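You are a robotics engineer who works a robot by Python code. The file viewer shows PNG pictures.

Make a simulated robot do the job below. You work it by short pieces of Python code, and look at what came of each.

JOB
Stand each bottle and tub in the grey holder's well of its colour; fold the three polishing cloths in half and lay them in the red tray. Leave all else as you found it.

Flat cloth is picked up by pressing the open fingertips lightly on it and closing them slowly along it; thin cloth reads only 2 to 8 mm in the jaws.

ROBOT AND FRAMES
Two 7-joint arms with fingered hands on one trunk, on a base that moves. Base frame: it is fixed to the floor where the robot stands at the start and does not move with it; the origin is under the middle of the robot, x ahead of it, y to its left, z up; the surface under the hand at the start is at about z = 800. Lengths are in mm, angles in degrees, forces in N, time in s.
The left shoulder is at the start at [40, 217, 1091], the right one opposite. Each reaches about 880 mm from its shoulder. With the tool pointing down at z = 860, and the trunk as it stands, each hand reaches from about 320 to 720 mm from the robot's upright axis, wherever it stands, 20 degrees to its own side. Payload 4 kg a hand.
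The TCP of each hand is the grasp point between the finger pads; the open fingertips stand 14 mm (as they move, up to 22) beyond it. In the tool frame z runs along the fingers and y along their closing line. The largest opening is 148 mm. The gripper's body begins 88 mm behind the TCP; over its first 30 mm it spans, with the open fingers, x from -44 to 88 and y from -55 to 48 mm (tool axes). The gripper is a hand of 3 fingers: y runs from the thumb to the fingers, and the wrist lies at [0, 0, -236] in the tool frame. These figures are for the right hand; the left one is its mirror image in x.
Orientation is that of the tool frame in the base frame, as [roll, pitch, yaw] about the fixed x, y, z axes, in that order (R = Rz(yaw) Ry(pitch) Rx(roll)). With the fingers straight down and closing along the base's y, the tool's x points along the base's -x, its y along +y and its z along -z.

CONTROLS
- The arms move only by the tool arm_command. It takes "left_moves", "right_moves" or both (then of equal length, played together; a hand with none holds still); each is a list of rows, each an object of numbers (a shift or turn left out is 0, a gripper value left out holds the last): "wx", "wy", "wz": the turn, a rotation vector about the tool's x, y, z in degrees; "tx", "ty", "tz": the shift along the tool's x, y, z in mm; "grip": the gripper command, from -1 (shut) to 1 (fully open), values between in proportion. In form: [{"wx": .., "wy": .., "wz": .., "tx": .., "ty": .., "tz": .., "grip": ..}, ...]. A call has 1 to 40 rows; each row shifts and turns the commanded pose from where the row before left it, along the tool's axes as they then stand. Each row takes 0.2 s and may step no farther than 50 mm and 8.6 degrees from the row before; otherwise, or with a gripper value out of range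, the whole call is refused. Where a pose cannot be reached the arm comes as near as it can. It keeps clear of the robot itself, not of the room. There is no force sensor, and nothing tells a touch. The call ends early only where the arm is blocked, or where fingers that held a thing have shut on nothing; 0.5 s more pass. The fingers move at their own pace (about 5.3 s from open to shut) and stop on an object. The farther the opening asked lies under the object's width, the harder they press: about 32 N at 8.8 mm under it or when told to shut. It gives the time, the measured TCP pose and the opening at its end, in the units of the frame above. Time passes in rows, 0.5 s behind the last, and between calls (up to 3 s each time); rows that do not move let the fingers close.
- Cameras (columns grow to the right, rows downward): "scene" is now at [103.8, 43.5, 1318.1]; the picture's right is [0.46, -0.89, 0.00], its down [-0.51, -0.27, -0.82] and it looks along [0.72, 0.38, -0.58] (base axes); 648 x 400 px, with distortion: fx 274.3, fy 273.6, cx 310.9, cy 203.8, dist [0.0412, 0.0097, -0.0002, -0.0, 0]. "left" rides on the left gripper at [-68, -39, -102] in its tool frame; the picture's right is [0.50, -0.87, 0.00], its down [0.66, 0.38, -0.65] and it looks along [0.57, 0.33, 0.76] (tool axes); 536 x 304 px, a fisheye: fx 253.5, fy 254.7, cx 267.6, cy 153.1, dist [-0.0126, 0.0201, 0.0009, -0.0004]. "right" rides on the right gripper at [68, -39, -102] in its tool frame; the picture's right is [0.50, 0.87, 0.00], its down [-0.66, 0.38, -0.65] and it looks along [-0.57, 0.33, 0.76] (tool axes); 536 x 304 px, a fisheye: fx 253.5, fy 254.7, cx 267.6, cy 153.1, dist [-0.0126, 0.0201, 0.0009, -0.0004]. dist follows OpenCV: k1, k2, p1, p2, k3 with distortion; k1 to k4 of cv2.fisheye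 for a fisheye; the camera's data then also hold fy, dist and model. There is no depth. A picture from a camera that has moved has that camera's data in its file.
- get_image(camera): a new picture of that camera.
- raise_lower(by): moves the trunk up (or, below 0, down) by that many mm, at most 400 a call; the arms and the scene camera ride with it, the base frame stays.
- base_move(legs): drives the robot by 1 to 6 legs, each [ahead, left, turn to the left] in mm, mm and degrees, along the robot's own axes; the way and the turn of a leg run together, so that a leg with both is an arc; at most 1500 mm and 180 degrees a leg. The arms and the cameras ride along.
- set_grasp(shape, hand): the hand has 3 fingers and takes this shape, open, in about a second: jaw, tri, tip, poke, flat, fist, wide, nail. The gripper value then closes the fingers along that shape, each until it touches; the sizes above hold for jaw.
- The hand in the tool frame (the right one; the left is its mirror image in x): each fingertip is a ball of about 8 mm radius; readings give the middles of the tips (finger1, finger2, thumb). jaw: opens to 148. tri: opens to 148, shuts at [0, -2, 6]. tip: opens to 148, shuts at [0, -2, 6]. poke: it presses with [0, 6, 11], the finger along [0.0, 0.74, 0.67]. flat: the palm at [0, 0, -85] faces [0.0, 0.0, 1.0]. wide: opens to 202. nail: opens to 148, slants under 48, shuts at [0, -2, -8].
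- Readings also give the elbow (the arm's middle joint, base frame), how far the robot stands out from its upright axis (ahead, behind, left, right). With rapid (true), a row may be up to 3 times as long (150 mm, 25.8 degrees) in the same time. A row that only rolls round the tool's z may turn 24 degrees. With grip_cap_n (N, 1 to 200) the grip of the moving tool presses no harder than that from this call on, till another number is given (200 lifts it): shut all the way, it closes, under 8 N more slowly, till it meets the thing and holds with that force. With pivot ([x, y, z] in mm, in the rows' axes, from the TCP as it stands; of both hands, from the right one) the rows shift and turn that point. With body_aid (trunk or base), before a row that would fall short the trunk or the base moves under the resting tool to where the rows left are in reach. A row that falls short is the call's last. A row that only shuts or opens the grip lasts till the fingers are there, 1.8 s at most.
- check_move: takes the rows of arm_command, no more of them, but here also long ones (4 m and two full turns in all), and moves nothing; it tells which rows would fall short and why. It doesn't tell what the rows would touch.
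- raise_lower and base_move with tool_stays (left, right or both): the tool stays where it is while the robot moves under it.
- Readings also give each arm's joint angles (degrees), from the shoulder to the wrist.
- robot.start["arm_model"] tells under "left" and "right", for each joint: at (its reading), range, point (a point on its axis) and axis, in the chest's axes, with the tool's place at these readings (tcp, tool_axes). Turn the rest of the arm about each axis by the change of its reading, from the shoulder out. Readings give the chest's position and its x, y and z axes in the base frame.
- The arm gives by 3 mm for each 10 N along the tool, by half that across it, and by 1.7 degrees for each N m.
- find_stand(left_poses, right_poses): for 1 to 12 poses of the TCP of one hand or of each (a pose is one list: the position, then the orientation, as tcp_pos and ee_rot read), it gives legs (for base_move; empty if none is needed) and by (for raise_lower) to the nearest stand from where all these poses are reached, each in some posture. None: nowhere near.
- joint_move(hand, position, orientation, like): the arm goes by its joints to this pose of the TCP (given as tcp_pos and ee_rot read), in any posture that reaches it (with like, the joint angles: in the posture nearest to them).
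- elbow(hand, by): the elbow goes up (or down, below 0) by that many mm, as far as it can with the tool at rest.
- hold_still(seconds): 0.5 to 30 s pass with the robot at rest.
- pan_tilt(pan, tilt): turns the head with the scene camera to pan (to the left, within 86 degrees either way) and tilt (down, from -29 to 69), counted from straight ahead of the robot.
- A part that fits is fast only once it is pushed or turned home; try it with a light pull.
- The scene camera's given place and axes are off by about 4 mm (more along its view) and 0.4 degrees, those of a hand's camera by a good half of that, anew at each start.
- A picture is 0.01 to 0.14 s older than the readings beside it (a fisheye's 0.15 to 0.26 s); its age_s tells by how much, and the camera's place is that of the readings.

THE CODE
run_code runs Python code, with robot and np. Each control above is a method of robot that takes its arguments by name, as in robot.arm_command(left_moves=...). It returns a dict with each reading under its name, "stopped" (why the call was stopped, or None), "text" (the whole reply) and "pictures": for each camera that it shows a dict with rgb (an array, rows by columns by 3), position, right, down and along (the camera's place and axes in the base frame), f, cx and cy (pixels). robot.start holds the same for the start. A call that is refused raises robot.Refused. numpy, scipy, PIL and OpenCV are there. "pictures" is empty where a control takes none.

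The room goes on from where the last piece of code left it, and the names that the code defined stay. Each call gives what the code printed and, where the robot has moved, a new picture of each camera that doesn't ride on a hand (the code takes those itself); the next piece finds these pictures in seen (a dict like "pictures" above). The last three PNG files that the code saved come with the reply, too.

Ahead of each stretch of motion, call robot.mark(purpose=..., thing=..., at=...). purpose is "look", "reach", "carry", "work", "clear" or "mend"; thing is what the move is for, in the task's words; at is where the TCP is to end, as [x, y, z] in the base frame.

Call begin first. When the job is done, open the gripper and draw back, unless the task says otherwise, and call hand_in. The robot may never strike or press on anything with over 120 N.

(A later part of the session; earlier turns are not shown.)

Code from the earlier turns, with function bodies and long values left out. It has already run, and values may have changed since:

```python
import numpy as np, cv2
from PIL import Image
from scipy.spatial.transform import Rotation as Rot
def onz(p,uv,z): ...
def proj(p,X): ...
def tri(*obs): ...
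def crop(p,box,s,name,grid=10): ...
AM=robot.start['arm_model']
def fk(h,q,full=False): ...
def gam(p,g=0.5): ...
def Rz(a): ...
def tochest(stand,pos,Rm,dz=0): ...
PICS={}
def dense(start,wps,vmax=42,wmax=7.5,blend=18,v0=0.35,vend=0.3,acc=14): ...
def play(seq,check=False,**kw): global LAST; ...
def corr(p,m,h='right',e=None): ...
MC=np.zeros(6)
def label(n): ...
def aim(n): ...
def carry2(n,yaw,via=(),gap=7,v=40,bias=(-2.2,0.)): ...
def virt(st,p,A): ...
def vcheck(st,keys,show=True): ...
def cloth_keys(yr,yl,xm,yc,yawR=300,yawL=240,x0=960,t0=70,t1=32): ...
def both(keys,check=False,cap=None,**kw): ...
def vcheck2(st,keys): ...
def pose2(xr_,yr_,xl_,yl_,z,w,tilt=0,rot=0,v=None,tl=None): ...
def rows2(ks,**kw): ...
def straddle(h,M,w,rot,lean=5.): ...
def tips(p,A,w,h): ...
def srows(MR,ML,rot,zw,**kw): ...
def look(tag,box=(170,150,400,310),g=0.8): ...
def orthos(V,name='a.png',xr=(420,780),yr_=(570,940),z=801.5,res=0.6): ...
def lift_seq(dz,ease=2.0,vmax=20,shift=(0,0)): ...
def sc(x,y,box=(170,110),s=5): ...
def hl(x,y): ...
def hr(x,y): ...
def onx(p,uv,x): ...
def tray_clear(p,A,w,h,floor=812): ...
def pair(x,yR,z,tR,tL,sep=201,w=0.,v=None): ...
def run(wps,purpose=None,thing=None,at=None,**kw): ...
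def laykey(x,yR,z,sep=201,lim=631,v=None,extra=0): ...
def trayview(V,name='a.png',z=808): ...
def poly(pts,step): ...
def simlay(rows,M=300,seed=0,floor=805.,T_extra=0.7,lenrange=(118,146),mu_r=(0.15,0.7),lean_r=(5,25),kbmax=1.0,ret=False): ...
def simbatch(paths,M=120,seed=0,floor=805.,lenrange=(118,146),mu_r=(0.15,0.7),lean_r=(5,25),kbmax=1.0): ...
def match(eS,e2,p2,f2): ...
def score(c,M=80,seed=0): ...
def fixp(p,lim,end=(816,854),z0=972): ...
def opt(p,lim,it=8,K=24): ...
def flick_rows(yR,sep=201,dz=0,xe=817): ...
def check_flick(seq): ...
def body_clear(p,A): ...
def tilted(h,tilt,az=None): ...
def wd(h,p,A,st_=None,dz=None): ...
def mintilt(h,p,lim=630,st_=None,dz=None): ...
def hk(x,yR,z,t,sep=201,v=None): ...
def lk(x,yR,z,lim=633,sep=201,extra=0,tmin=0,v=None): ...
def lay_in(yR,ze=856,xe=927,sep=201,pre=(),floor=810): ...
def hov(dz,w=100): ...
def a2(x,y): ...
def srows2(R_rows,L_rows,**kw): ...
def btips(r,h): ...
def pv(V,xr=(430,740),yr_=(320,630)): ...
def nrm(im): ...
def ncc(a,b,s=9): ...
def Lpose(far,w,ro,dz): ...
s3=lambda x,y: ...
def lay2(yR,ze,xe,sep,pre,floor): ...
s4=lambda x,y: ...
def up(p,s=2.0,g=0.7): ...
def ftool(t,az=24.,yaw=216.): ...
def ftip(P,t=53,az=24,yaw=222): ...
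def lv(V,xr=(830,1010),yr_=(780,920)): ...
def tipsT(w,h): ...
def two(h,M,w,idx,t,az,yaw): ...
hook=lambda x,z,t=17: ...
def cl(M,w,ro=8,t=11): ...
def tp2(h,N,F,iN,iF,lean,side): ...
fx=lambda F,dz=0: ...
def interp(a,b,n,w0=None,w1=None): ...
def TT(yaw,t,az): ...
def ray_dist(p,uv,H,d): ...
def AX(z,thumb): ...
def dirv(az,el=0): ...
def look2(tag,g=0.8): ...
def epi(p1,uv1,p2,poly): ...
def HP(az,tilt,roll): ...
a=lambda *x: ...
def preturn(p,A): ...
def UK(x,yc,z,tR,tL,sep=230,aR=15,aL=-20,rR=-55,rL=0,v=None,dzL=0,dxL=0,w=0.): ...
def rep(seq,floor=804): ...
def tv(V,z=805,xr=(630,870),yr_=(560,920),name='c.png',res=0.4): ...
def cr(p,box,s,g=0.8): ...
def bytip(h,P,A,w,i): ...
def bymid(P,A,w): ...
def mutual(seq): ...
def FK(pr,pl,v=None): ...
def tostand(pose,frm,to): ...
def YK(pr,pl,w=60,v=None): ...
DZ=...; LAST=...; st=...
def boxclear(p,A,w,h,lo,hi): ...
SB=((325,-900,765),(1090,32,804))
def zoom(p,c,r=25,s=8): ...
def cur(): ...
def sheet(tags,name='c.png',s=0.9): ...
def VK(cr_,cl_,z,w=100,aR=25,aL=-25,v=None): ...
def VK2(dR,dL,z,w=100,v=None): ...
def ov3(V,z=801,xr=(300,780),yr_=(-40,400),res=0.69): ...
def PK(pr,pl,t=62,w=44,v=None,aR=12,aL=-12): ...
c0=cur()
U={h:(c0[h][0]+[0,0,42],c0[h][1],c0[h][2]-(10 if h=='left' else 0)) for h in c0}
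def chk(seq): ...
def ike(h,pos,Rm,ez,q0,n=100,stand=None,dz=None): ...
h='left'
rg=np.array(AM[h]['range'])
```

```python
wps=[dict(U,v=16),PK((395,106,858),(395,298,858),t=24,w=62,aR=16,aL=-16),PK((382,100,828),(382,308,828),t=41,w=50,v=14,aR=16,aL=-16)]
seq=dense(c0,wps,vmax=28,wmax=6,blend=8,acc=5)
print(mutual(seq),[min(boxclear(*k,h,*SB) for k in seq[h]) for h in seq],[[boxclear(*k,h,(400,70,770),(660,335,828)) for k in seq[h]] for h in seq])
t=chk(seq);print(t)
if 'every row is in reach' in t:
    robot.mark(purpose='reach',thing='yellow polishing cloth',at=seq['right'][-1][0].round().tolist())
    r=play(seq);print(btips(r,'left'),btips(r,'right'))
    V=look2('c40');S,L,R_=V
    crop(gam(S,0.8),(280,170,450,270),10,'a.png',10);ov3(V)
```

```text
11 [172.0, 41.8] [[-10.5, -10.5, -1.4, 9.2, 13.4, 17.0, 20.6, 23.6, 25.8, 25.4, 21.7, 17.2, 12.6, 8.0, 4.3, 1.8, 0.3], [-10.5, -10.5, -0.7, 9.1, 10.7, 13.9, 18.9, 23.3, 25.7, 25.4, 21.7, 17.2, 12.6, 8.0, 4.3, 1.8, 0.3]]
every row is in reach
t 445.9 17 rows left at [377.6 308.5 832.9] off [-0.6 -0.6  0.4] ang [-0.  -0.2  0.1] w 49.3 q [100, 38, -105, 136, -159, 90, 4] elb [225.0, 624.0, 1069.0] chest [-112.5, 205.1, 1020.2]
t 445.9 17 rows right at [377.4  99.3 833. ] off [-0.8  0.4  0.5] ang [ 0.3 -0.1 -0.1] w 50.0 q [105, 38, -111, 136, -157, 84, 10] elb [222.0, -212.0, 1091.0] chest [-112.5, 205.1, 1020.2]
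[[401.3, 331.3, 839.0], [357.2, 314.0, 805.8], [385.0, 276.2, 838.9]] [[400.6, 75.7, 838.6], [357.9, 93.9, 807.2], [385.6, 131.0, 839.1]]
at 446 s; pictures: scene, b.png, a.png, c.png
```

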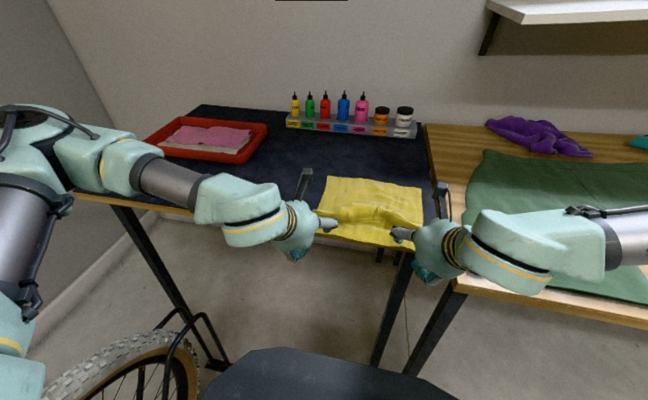

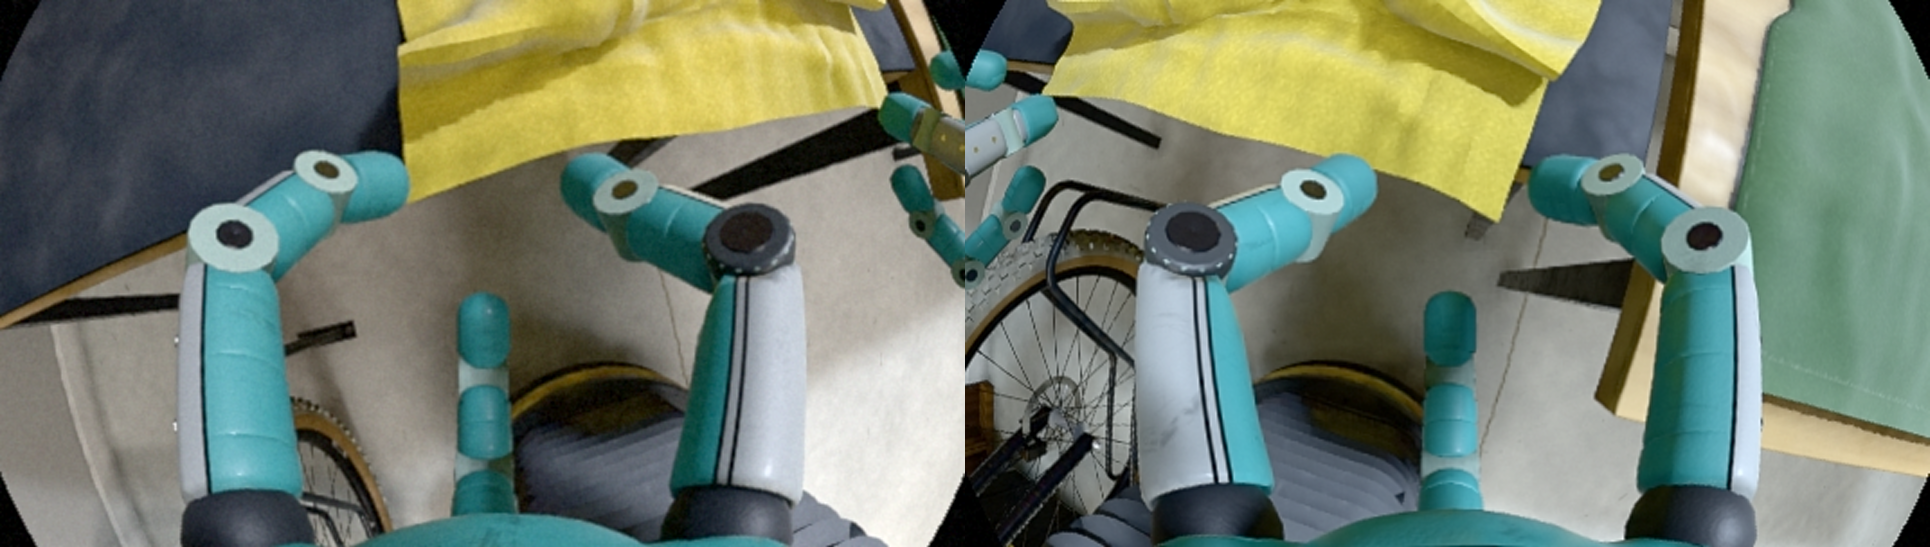

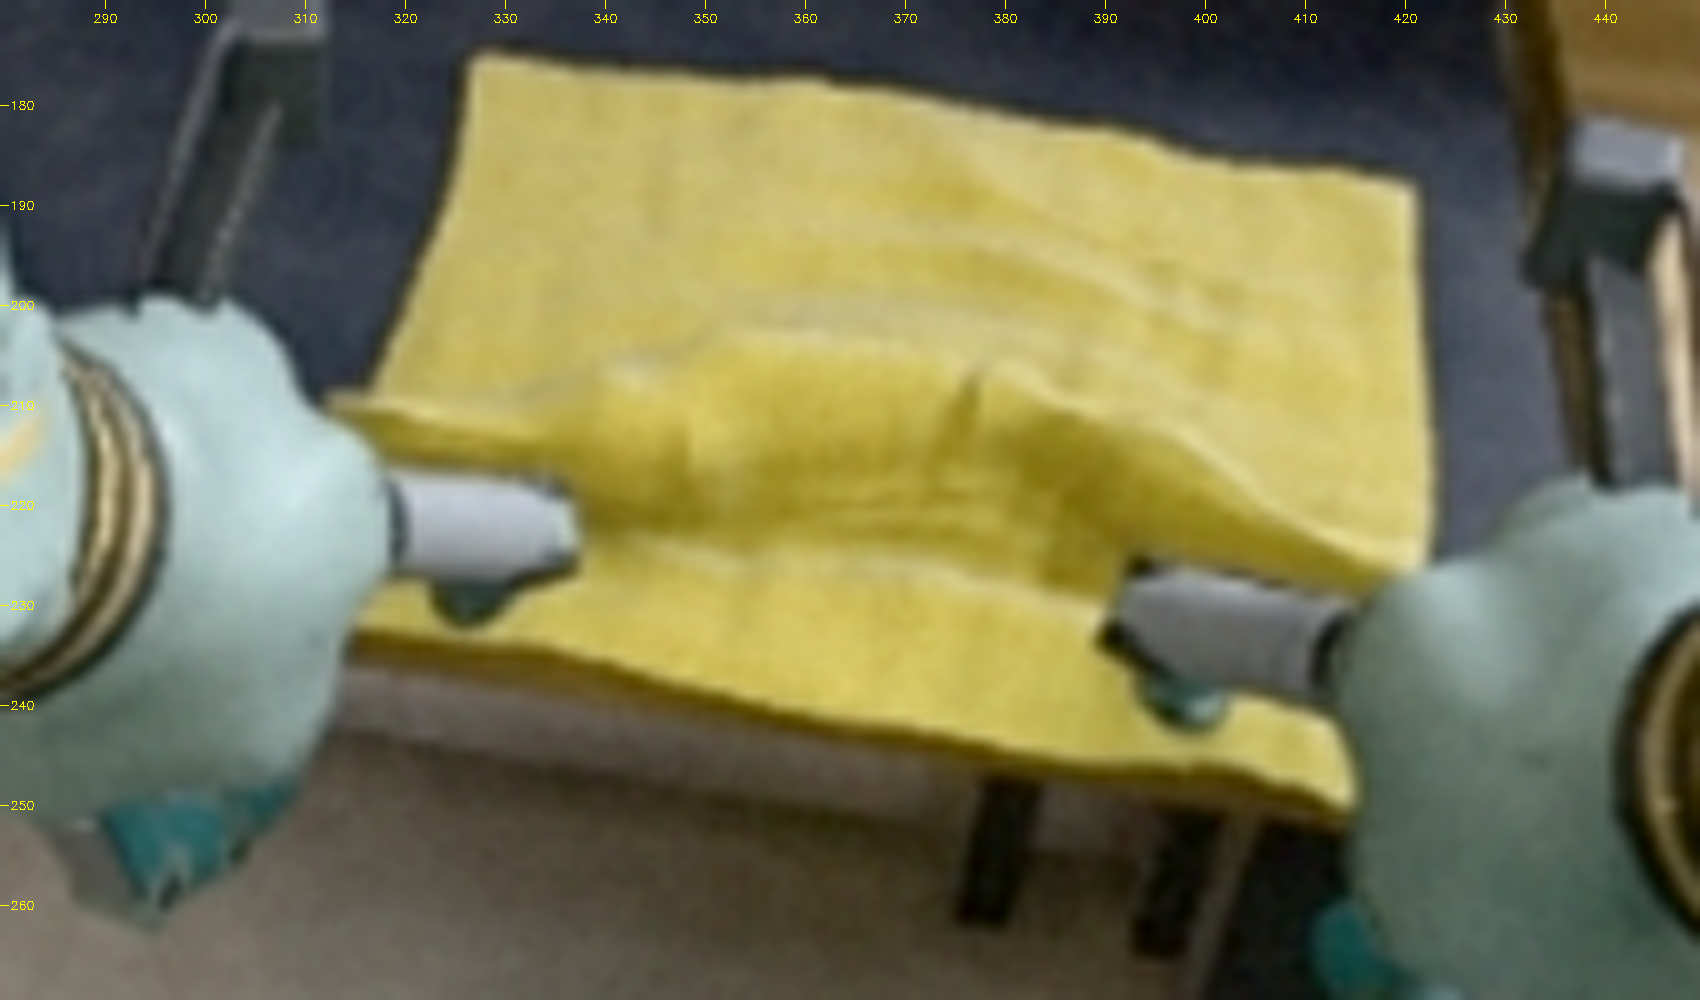

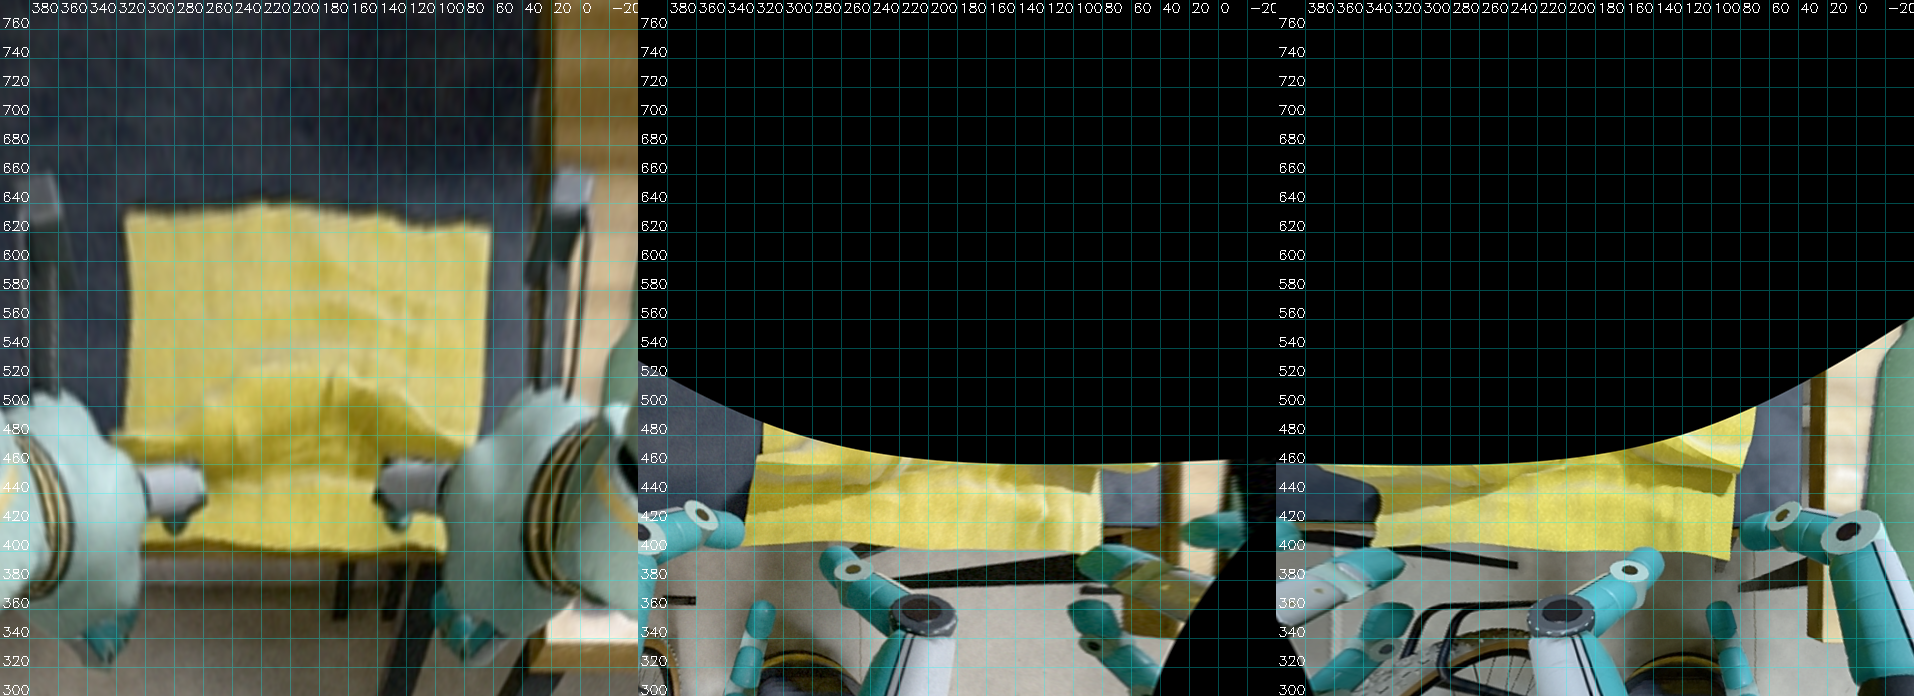

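```python
Rc=corr(R_,MC)
Image.fromarray(np.hstack([cr(L,(190,0,340,130),6),cr(R_,(210,0,370,130),6)])).save('b.png')
Image.fromarray(np.hstack([cr(R_,(10,0,110,80),9),cr(L,(430,0,530,80),9)])).save('a.png')
L9=PICS['c39_left'];R9=corr(PICS['c39_right'],MC)
print('NL',tri((L,np.array([408/1.8,203/1.8])),(L9,np.array([402/1.8,341/1.8]))))
print('NR',tri((Rc,np.array([(1499-965)/1.8,223/1.8])),(PICS['c39_scene'],np.array([417.5,253.7]))))
```

```text
NL (array([402.7, 328.3, 801.9]), [[0.9, 0.2], [-0.9, 0.1]])
NR (array([393.7,  86.8, 798.3]), [[-0.6, -0.4], [0.2, 0.1]])
at 446 s; pictures: b.png, tmp.png, a.png
```

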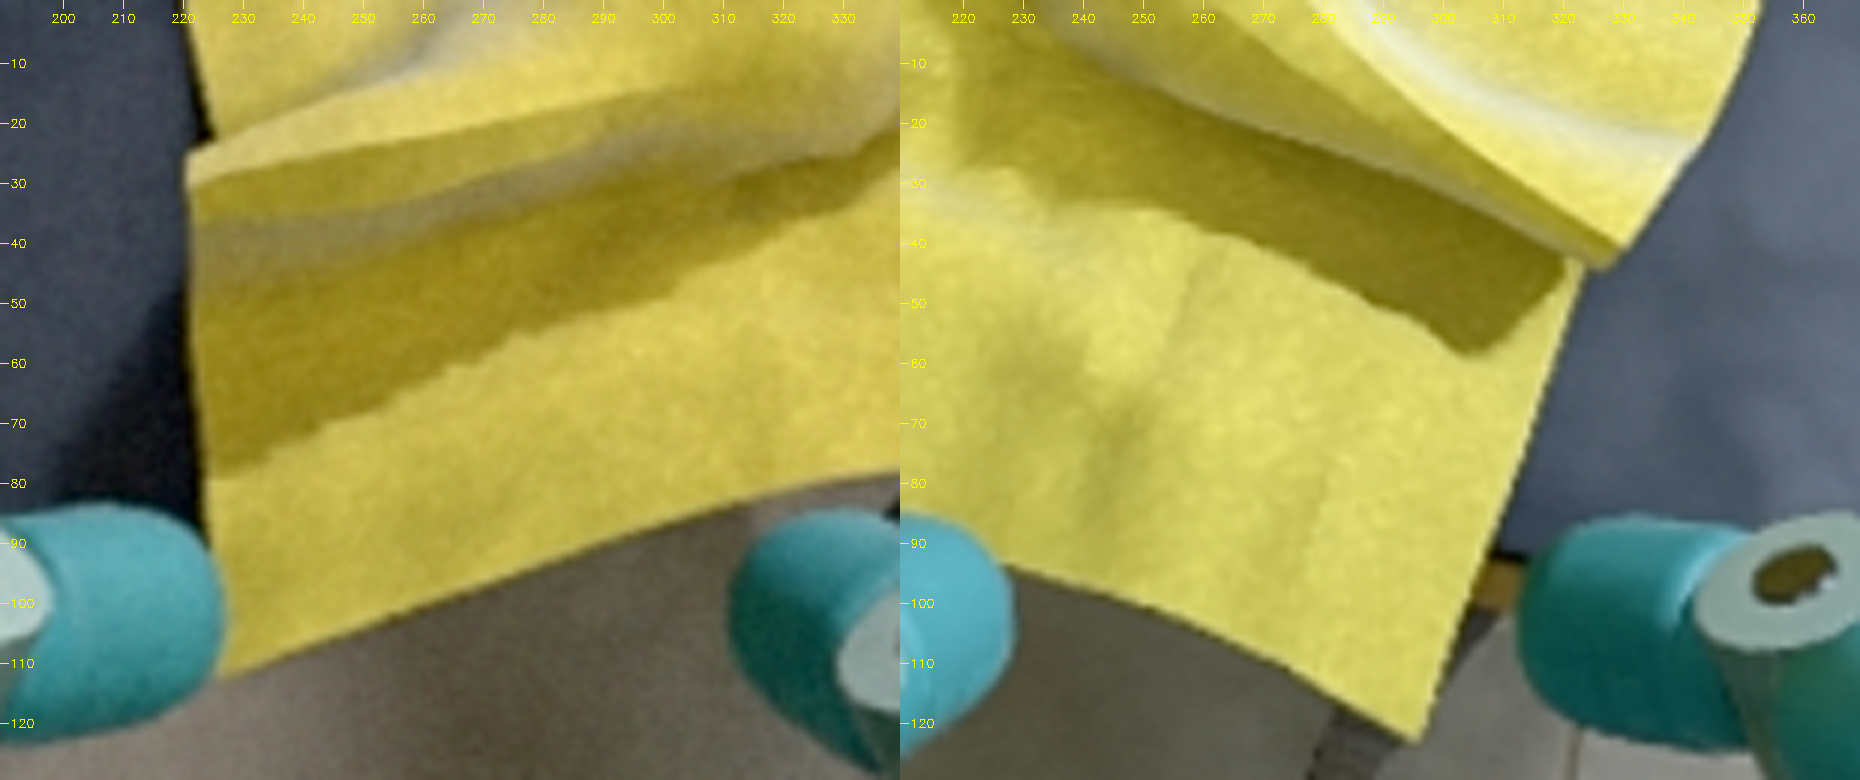

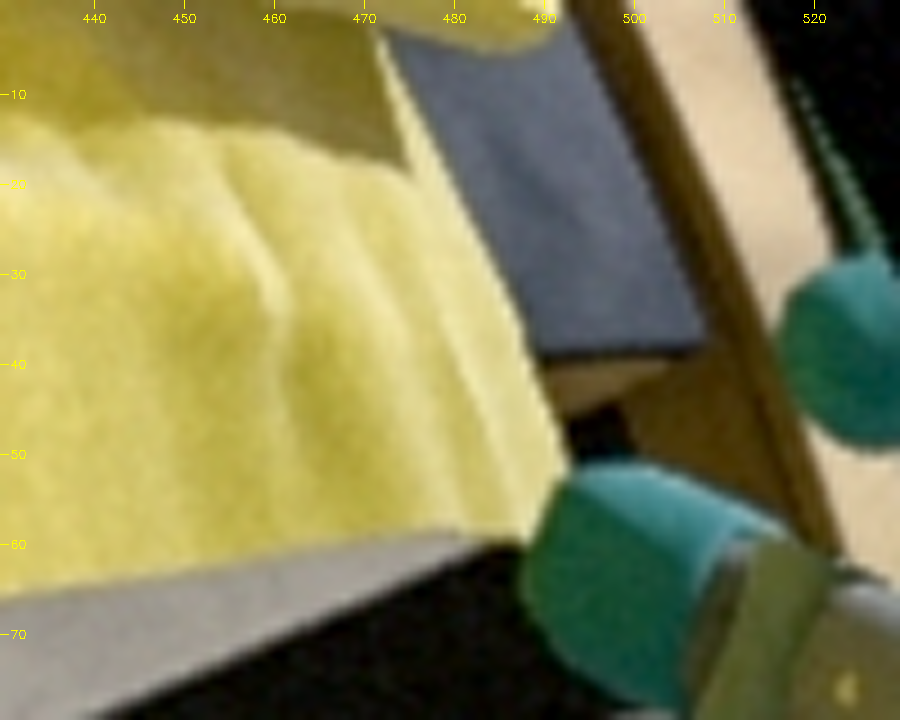

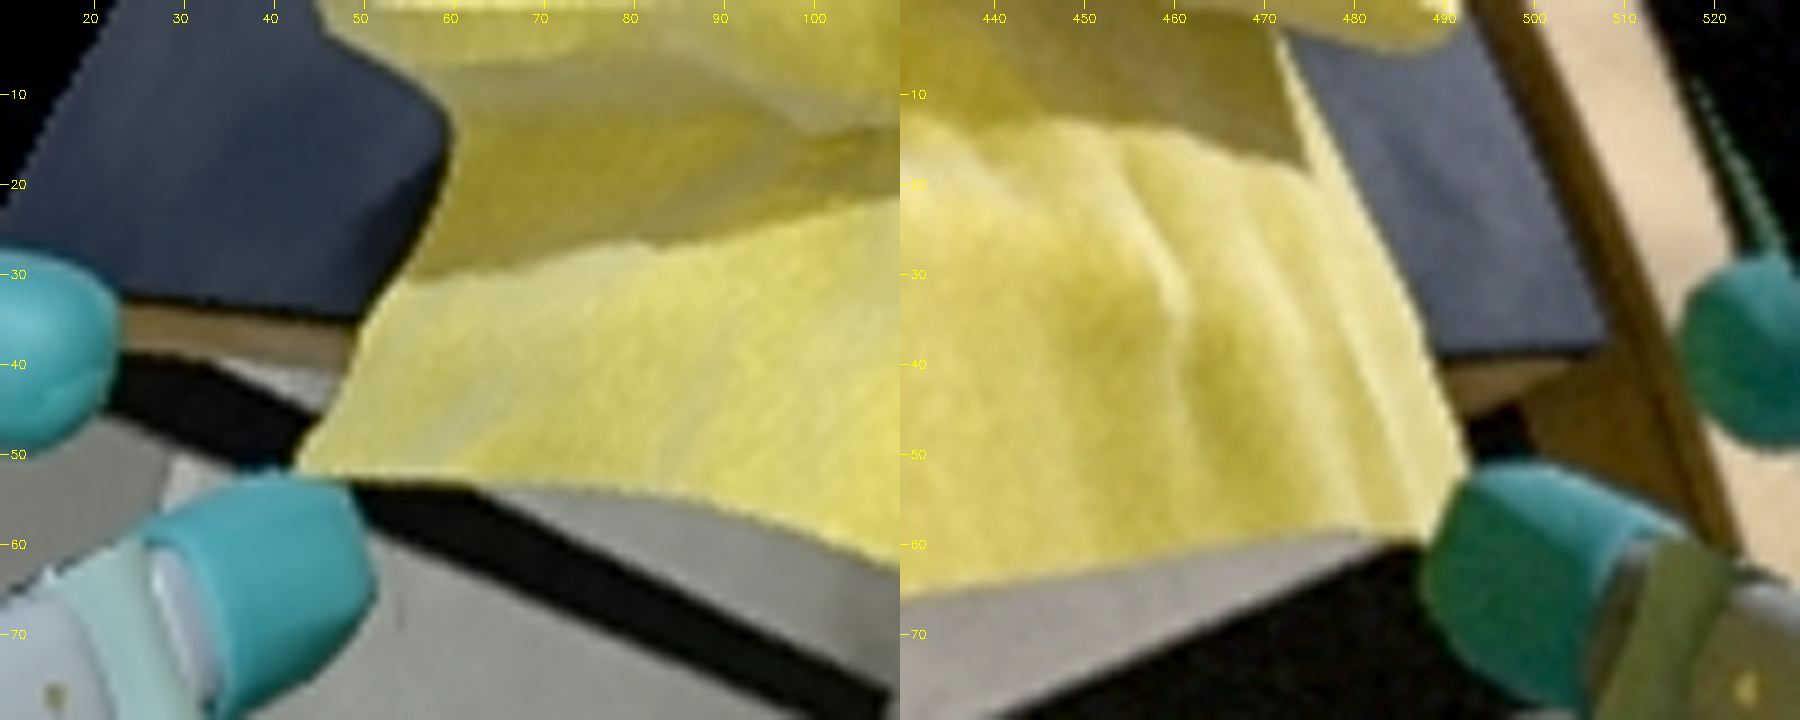

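```python
print('ridge L',tri((L,np.array([221,28.])),(S,np.array([312.3,209.6]))),tri((L,np.array([221,28.])),(Rc,np.array([45.,1]))))
print('ridge R',tri((Rc,np.array([327,44.])),(L,np.array([487.,5]))))
print('NL',tri((L,np.array([226.5,113])),(Rc,np.array([42.,52.5]))))
for uv in ((60,14),(54,30),(49,36)): print('left side',epi(Rc,uv,L,[(221,28),(221.5,50),(224,85),(226.5,113)]))
print('edge',onz(Rc,np.array([309,92.5]),800.3),onz(Rc,np.array([45,35.3]),800.3),onz(L,np.array([495,39.3]),800.3),onz(L,np.array([100,139.]),800.3))
for uv in ((240,108),(250,104),(260,100.5),(280,94)): print('hemL',onz(L,np.array(uv,float),801.5).round(1))
for uv in ((285,117),(275,112),(265,106.5),(250,101)): print('hemR',onz(Rc,np.array(uv,float),799.5).round(1))
```

```text
ridge L (array([446.6, 317.1, 830.2]), [[-0.3, 0.2], [0.1, -0.0]]) (array([442.5, 316.6, 834. ]), [[0.9, 2.9], [0.1, -2.0]])
ridge R (array([445.3,  82.5, 817.8]), [[0.0, -0.1], [0.0, 0.1]])
NL (array([401.8, 328.6, 805.1]), [[0.2, 0.7], [0.1, -0.4]])
left side (array([440.4, 321.8, 807. ]), np.float64(0.1))
left side (array([425. , 325. , 803.6]), np.float64(0.3))
left side (array([417.8, 325.8, 806. ]), np.float64(0.1))
edge [415.77473866  84.1807728  800.3       ] [419.91816334 341.92752792 800.3       ] [416.79194712  67.63368991 800.3       ] [415.56306924 428.53857072 800.3       ]
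hemL [403.6 319.8 801.5]
hemL [404.2 313.  801.5]
hemL [404.7 306.2 801.5]
hemL [405.3 292.7 801.5]
hemR [395.5  95.  799.5]
hemR [396.9 102.1 799.5]
hemR [398.6 109.4 799.5]
hemR [399.4 119.9 799.5]
at 446 s; pictures: none, as the robot has not moved
```

```python
def HK(pr,pl,w,t=42,v=None,az=16):
    k={'right':bytip('right',pr,HP(az,t,-60),w,1),'left':bytip('left',pl,HP(-az,t,60),w,1)}
    if v:k['v']=v
    return k
yR,yL=103.5,312
path=[((362,95,806),(361,314,806),47),((370,98,802),(371,313,803),42),((379,101,795),(382,312,797),38),((388,103,789),(393,312,792),34),((398,yR,788),(402,yL,790.5),30),((404,yR,788.5),(406,yL,791),30),
      ((405.5,yR,793),(406.5,yL,795),26),((406,yR,798),(407,yL,800),22),((407.5,yR,803),(408.5,yL,805),22),((410,yR,807),(412,yL,809),18),((412,yR,809),(416,yL,810.5),18)]
ks=[HK(*p) for p in path]
seq={h:[k[h] for k in ks] for h in ('left','right')}
TB2=((418,38,770),(1090,1100,800.3))
for k in ks: print(tips(*k['left'],'left').tolist(),boxclear(*k['left'],'left',*TB2),boxclear(*k['right'],'right',*TB2),boxclear(*k['right'],'right',*SB))
t=chk(seq);print(t)
if 'every row is in reach' in t:
    robot.mark(purpose='reach',thing='yellow polishing cloth',at=seq['right'][-1][0].round().tolist())
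    r=play(seq);print(btips(r,'left'),btips(r,'right'))
    V=look2('c41');S,L,R_=V
    Image.fromarray(np.hstack([cr(R_,(10,40,130,160),7.5),cr(L,(410,40,530,160),7.5)])).save('c.png')
    Image.fromarray(np.hstack([cr(L,(190,40,350,190),5.6),cr(R_,(190,40,350,190),5.6)])).save('a.png')
    look_=Image.open('b.png');look_.load();look_.save('b.png')
```

```text
[[402.3, 330.5, 837.6], [361.0, 314.0, 806.0], [387.2, 278.1, 837.6]] 30.0 29.6 42.4
[[409.0, 328.2, 832.1], [371.0, 313.0, 803.0], [395.2, 279.9, 832.1]] 22.6 21.9 42.4
[[417.4, 326.2, 824.1], [382.0, 312.0, 797.0], [404.5, 281.2, 824.1]] 13.3 11.6 42.9
[[425.8, 325.1, 817.1], [393.0, 312.0, 792.0], [413.8, 283.5, 817.1]] 6.3 3.3 40.7
[[432.1, 324.1, 813.6], [402.0, 312.0, 790.5], [421.2, 285.8, 813.6]] 2.8 0.3 40.1
[[436.1, 324.1, 814.1], [406.0, 312.0, 791.0], [425.2, 285.8, 814.1]] 1.5 0.8 40.4
[[434.0, 323.0, 816.1], [406.5, 312.0, 795.0], [424.0, 288.1, 816.1]] 1.0 2.0 42.4
[[431.9, 322.0, 819.1], [407.0, 312.0, 800.0], [422.8, 290.3, 819.1]] 0.5 1.5 44.7
[[433.4, 322.0, 824.1], [408.5, 312.0, 805.0], [424.3, 290.3, 824.1]] 0.1 0.3 45.2
[[434.3, 320.9, 826.1], [412.0, 312.0, 809.0], [426.2, 292.6, 826.1]] 0.1 -0.1 45.6
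[[438.3, 320.9, 827.6], [416.0, 312.0, 810.5], [430.2, 292.6, 827.6]] -0.1 0.1 46.0
every row is in reach
t 448.7 11 rows left at [423.7 308.5 826.1] off [-0.6 -1.1 -0.2] ang [ 0.1 -0.2  0.1] w 19.2 q [98, 38, -104, 127, -157, 83, 0] elb [228.0, 623.0, 1056.0] chest [-112.3, 205.2, 1020.7]
t 448.7 11 rows right at [419.7 106.3 825.5] off [-0.6  0.4  0.7] ang [ 0.2  0.  -0.1] w 18.9 q [103, 36, -111, 127, -156, 78, 7] elb [229.0, -203.0, 1083.0] chest [-112.3, 205.2, 1020.7]
[[436.6, 318.9, 828.4], [415.7, 311.3, 811.2], [428.9, 291.9, 826.9]] [[431.8, 95.4, 827.1], [411.5, 104.4, 810.6], [424.4, 122.6, 827.3]]
at 449 s; pictures: scene, tmp.png, a.png, b.png
```

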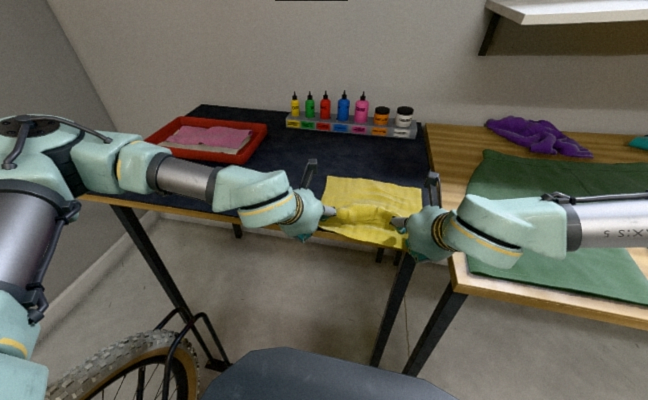

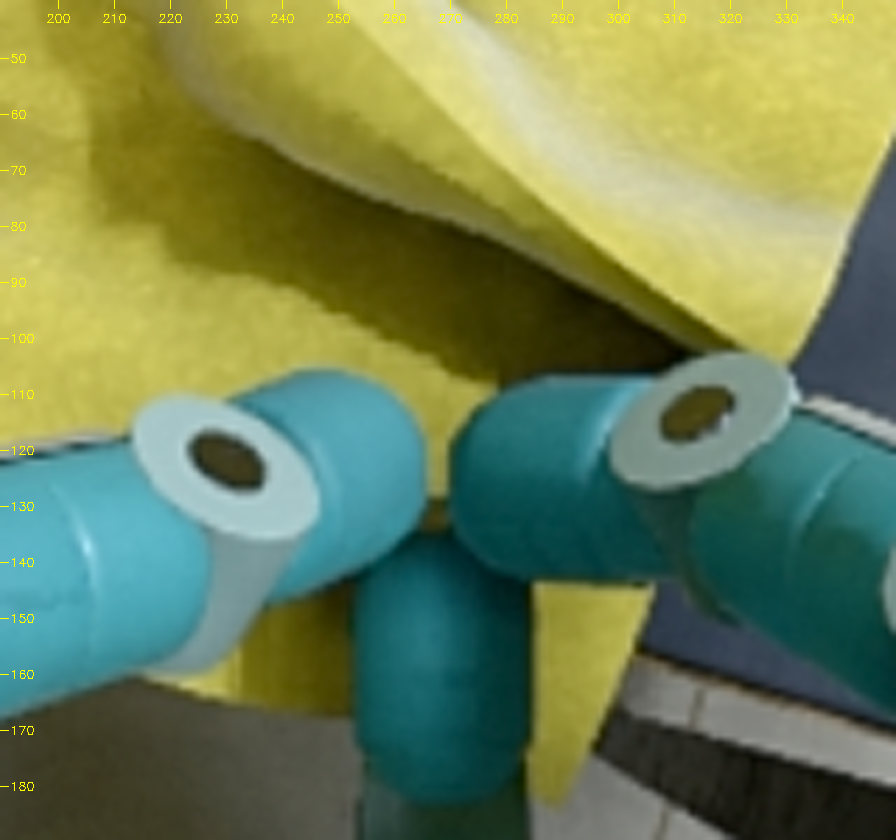

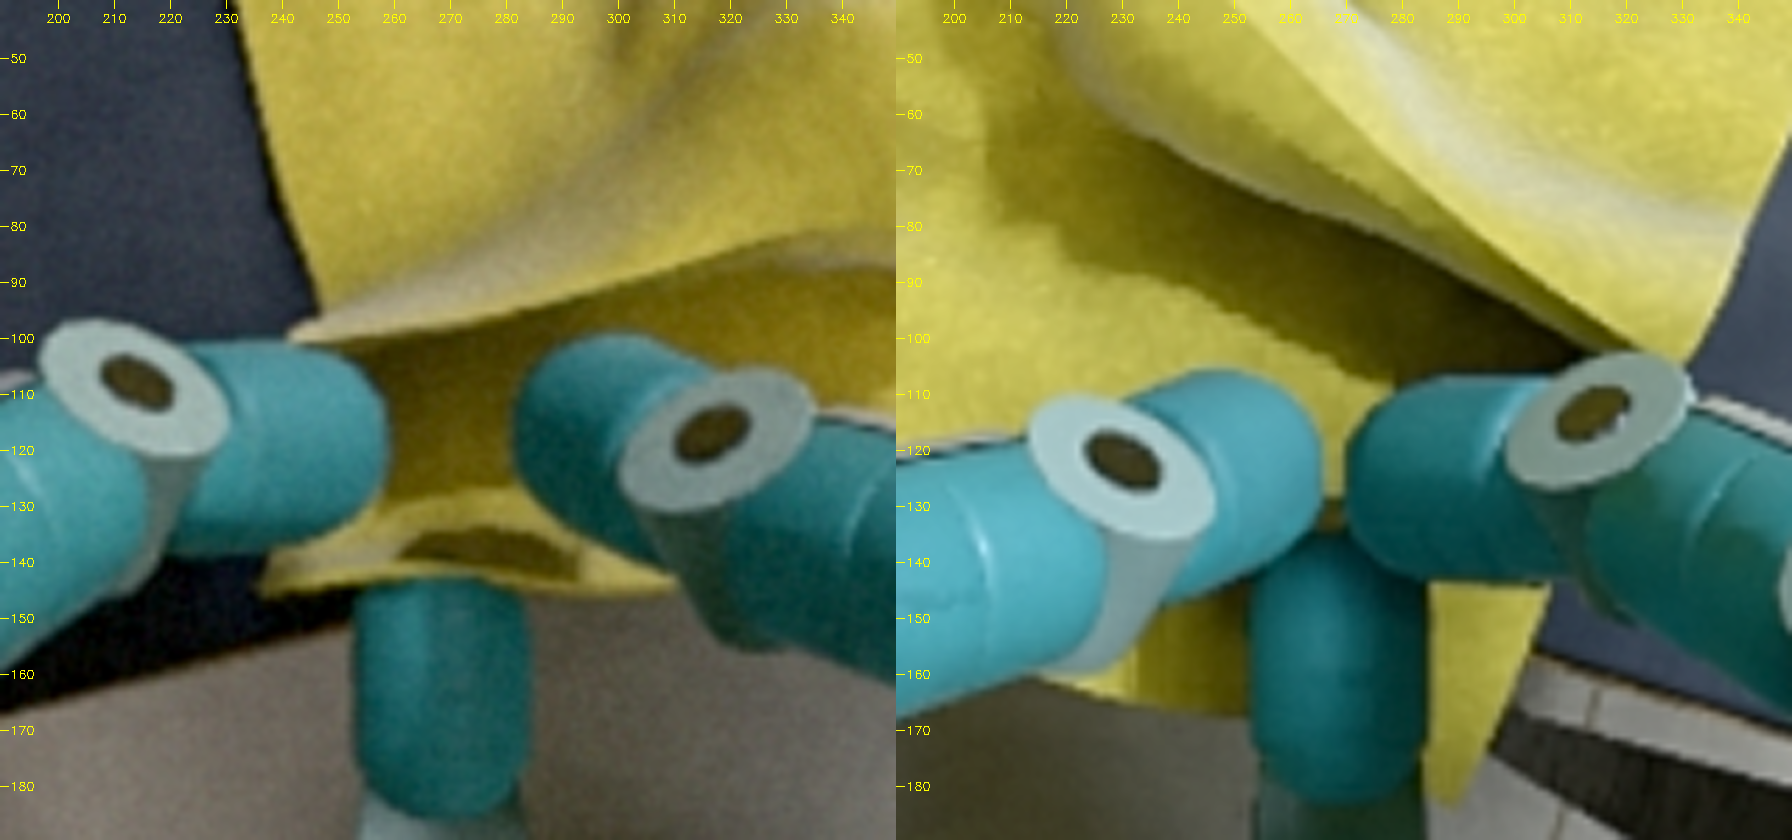

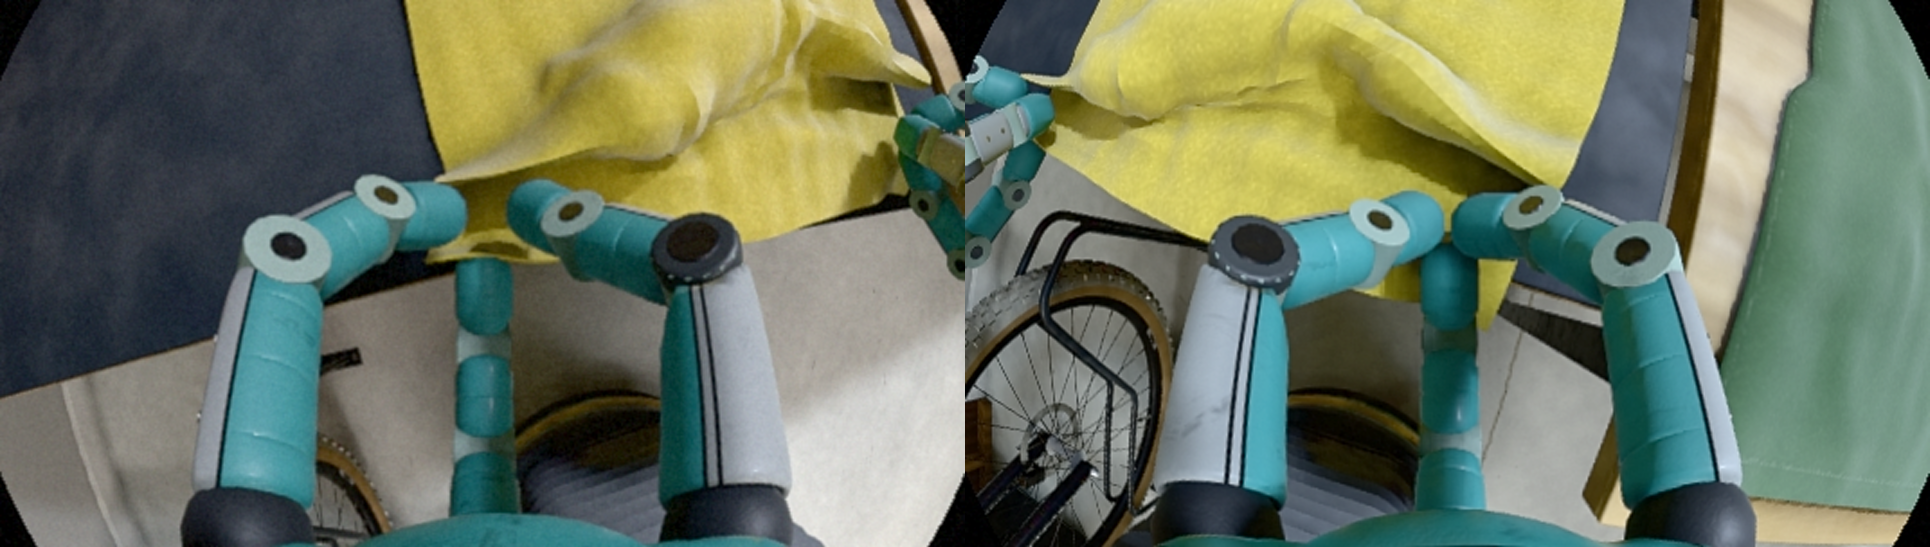

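```python
print(V[2]['read'])
V=look2('c42');S,L,R_=V;print(V[2]['read'])
c=robot.check_move(left_moves=[{}],right_moves=[{}]);print(c['text'])
def cr(p,box,s,g=0.8):
    x0,y0,x1,y1=box;grid=10
    im=np.ascontiguousarray(cv2.resize(gam(p,g)['rgb'][y0:y1,x0:x1],None,fx=s,fy=s,interpolation=cv2.INTER_CUBIC))
    for x in range((x0//grid+1)*grid,x1,grid):
        X=int((x-x0+0.5)*s); cv2.line(im,(X,0),(X,8),(255,0,0),1); cv2.putText(im,str(x),(X-12,22),0,0.4,(255,0,0),1)
    for y in range((y0//grid+1)*grid,y1,grid):
        Y=int((y-y0+0.5)*s); cv2.line(im,(0,Y),(8,Y),(255,0,0),1); cv2.putText(im,str(y),(10,Y+4),0,0.4,(255,0,0),1)
    return im
Image.fromarray(np.hstack([cr(R_,(0,20,130,150),7),cr(L,(406,20,536,150),7)])).save('c.png')
Image.fromarray(np.hstack([cr(L,(190,40,350,190),5.6),cr(R_,(190,40,350,190),5.6)])).save('a.png')
```

```text
{'stopped': None, 'taken': ''}
{'stopped': None, 'taken': ''}
every row is in reach
left fingertips at the last pose, as now bent (base frame): [[436.0, 319.0, 828.0], [415.0, 311.0, 812.0], [429.0, 291.0, 828.0]]
right fingertips at the last pose, as now bent (base frame): [[431.0, 96.0, 827.0], [411.0, 104.0, 811.0], [424.0, 123.0, 828.0]]
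at 449 s; pictures: scene, b.png, c.png, a.png
```

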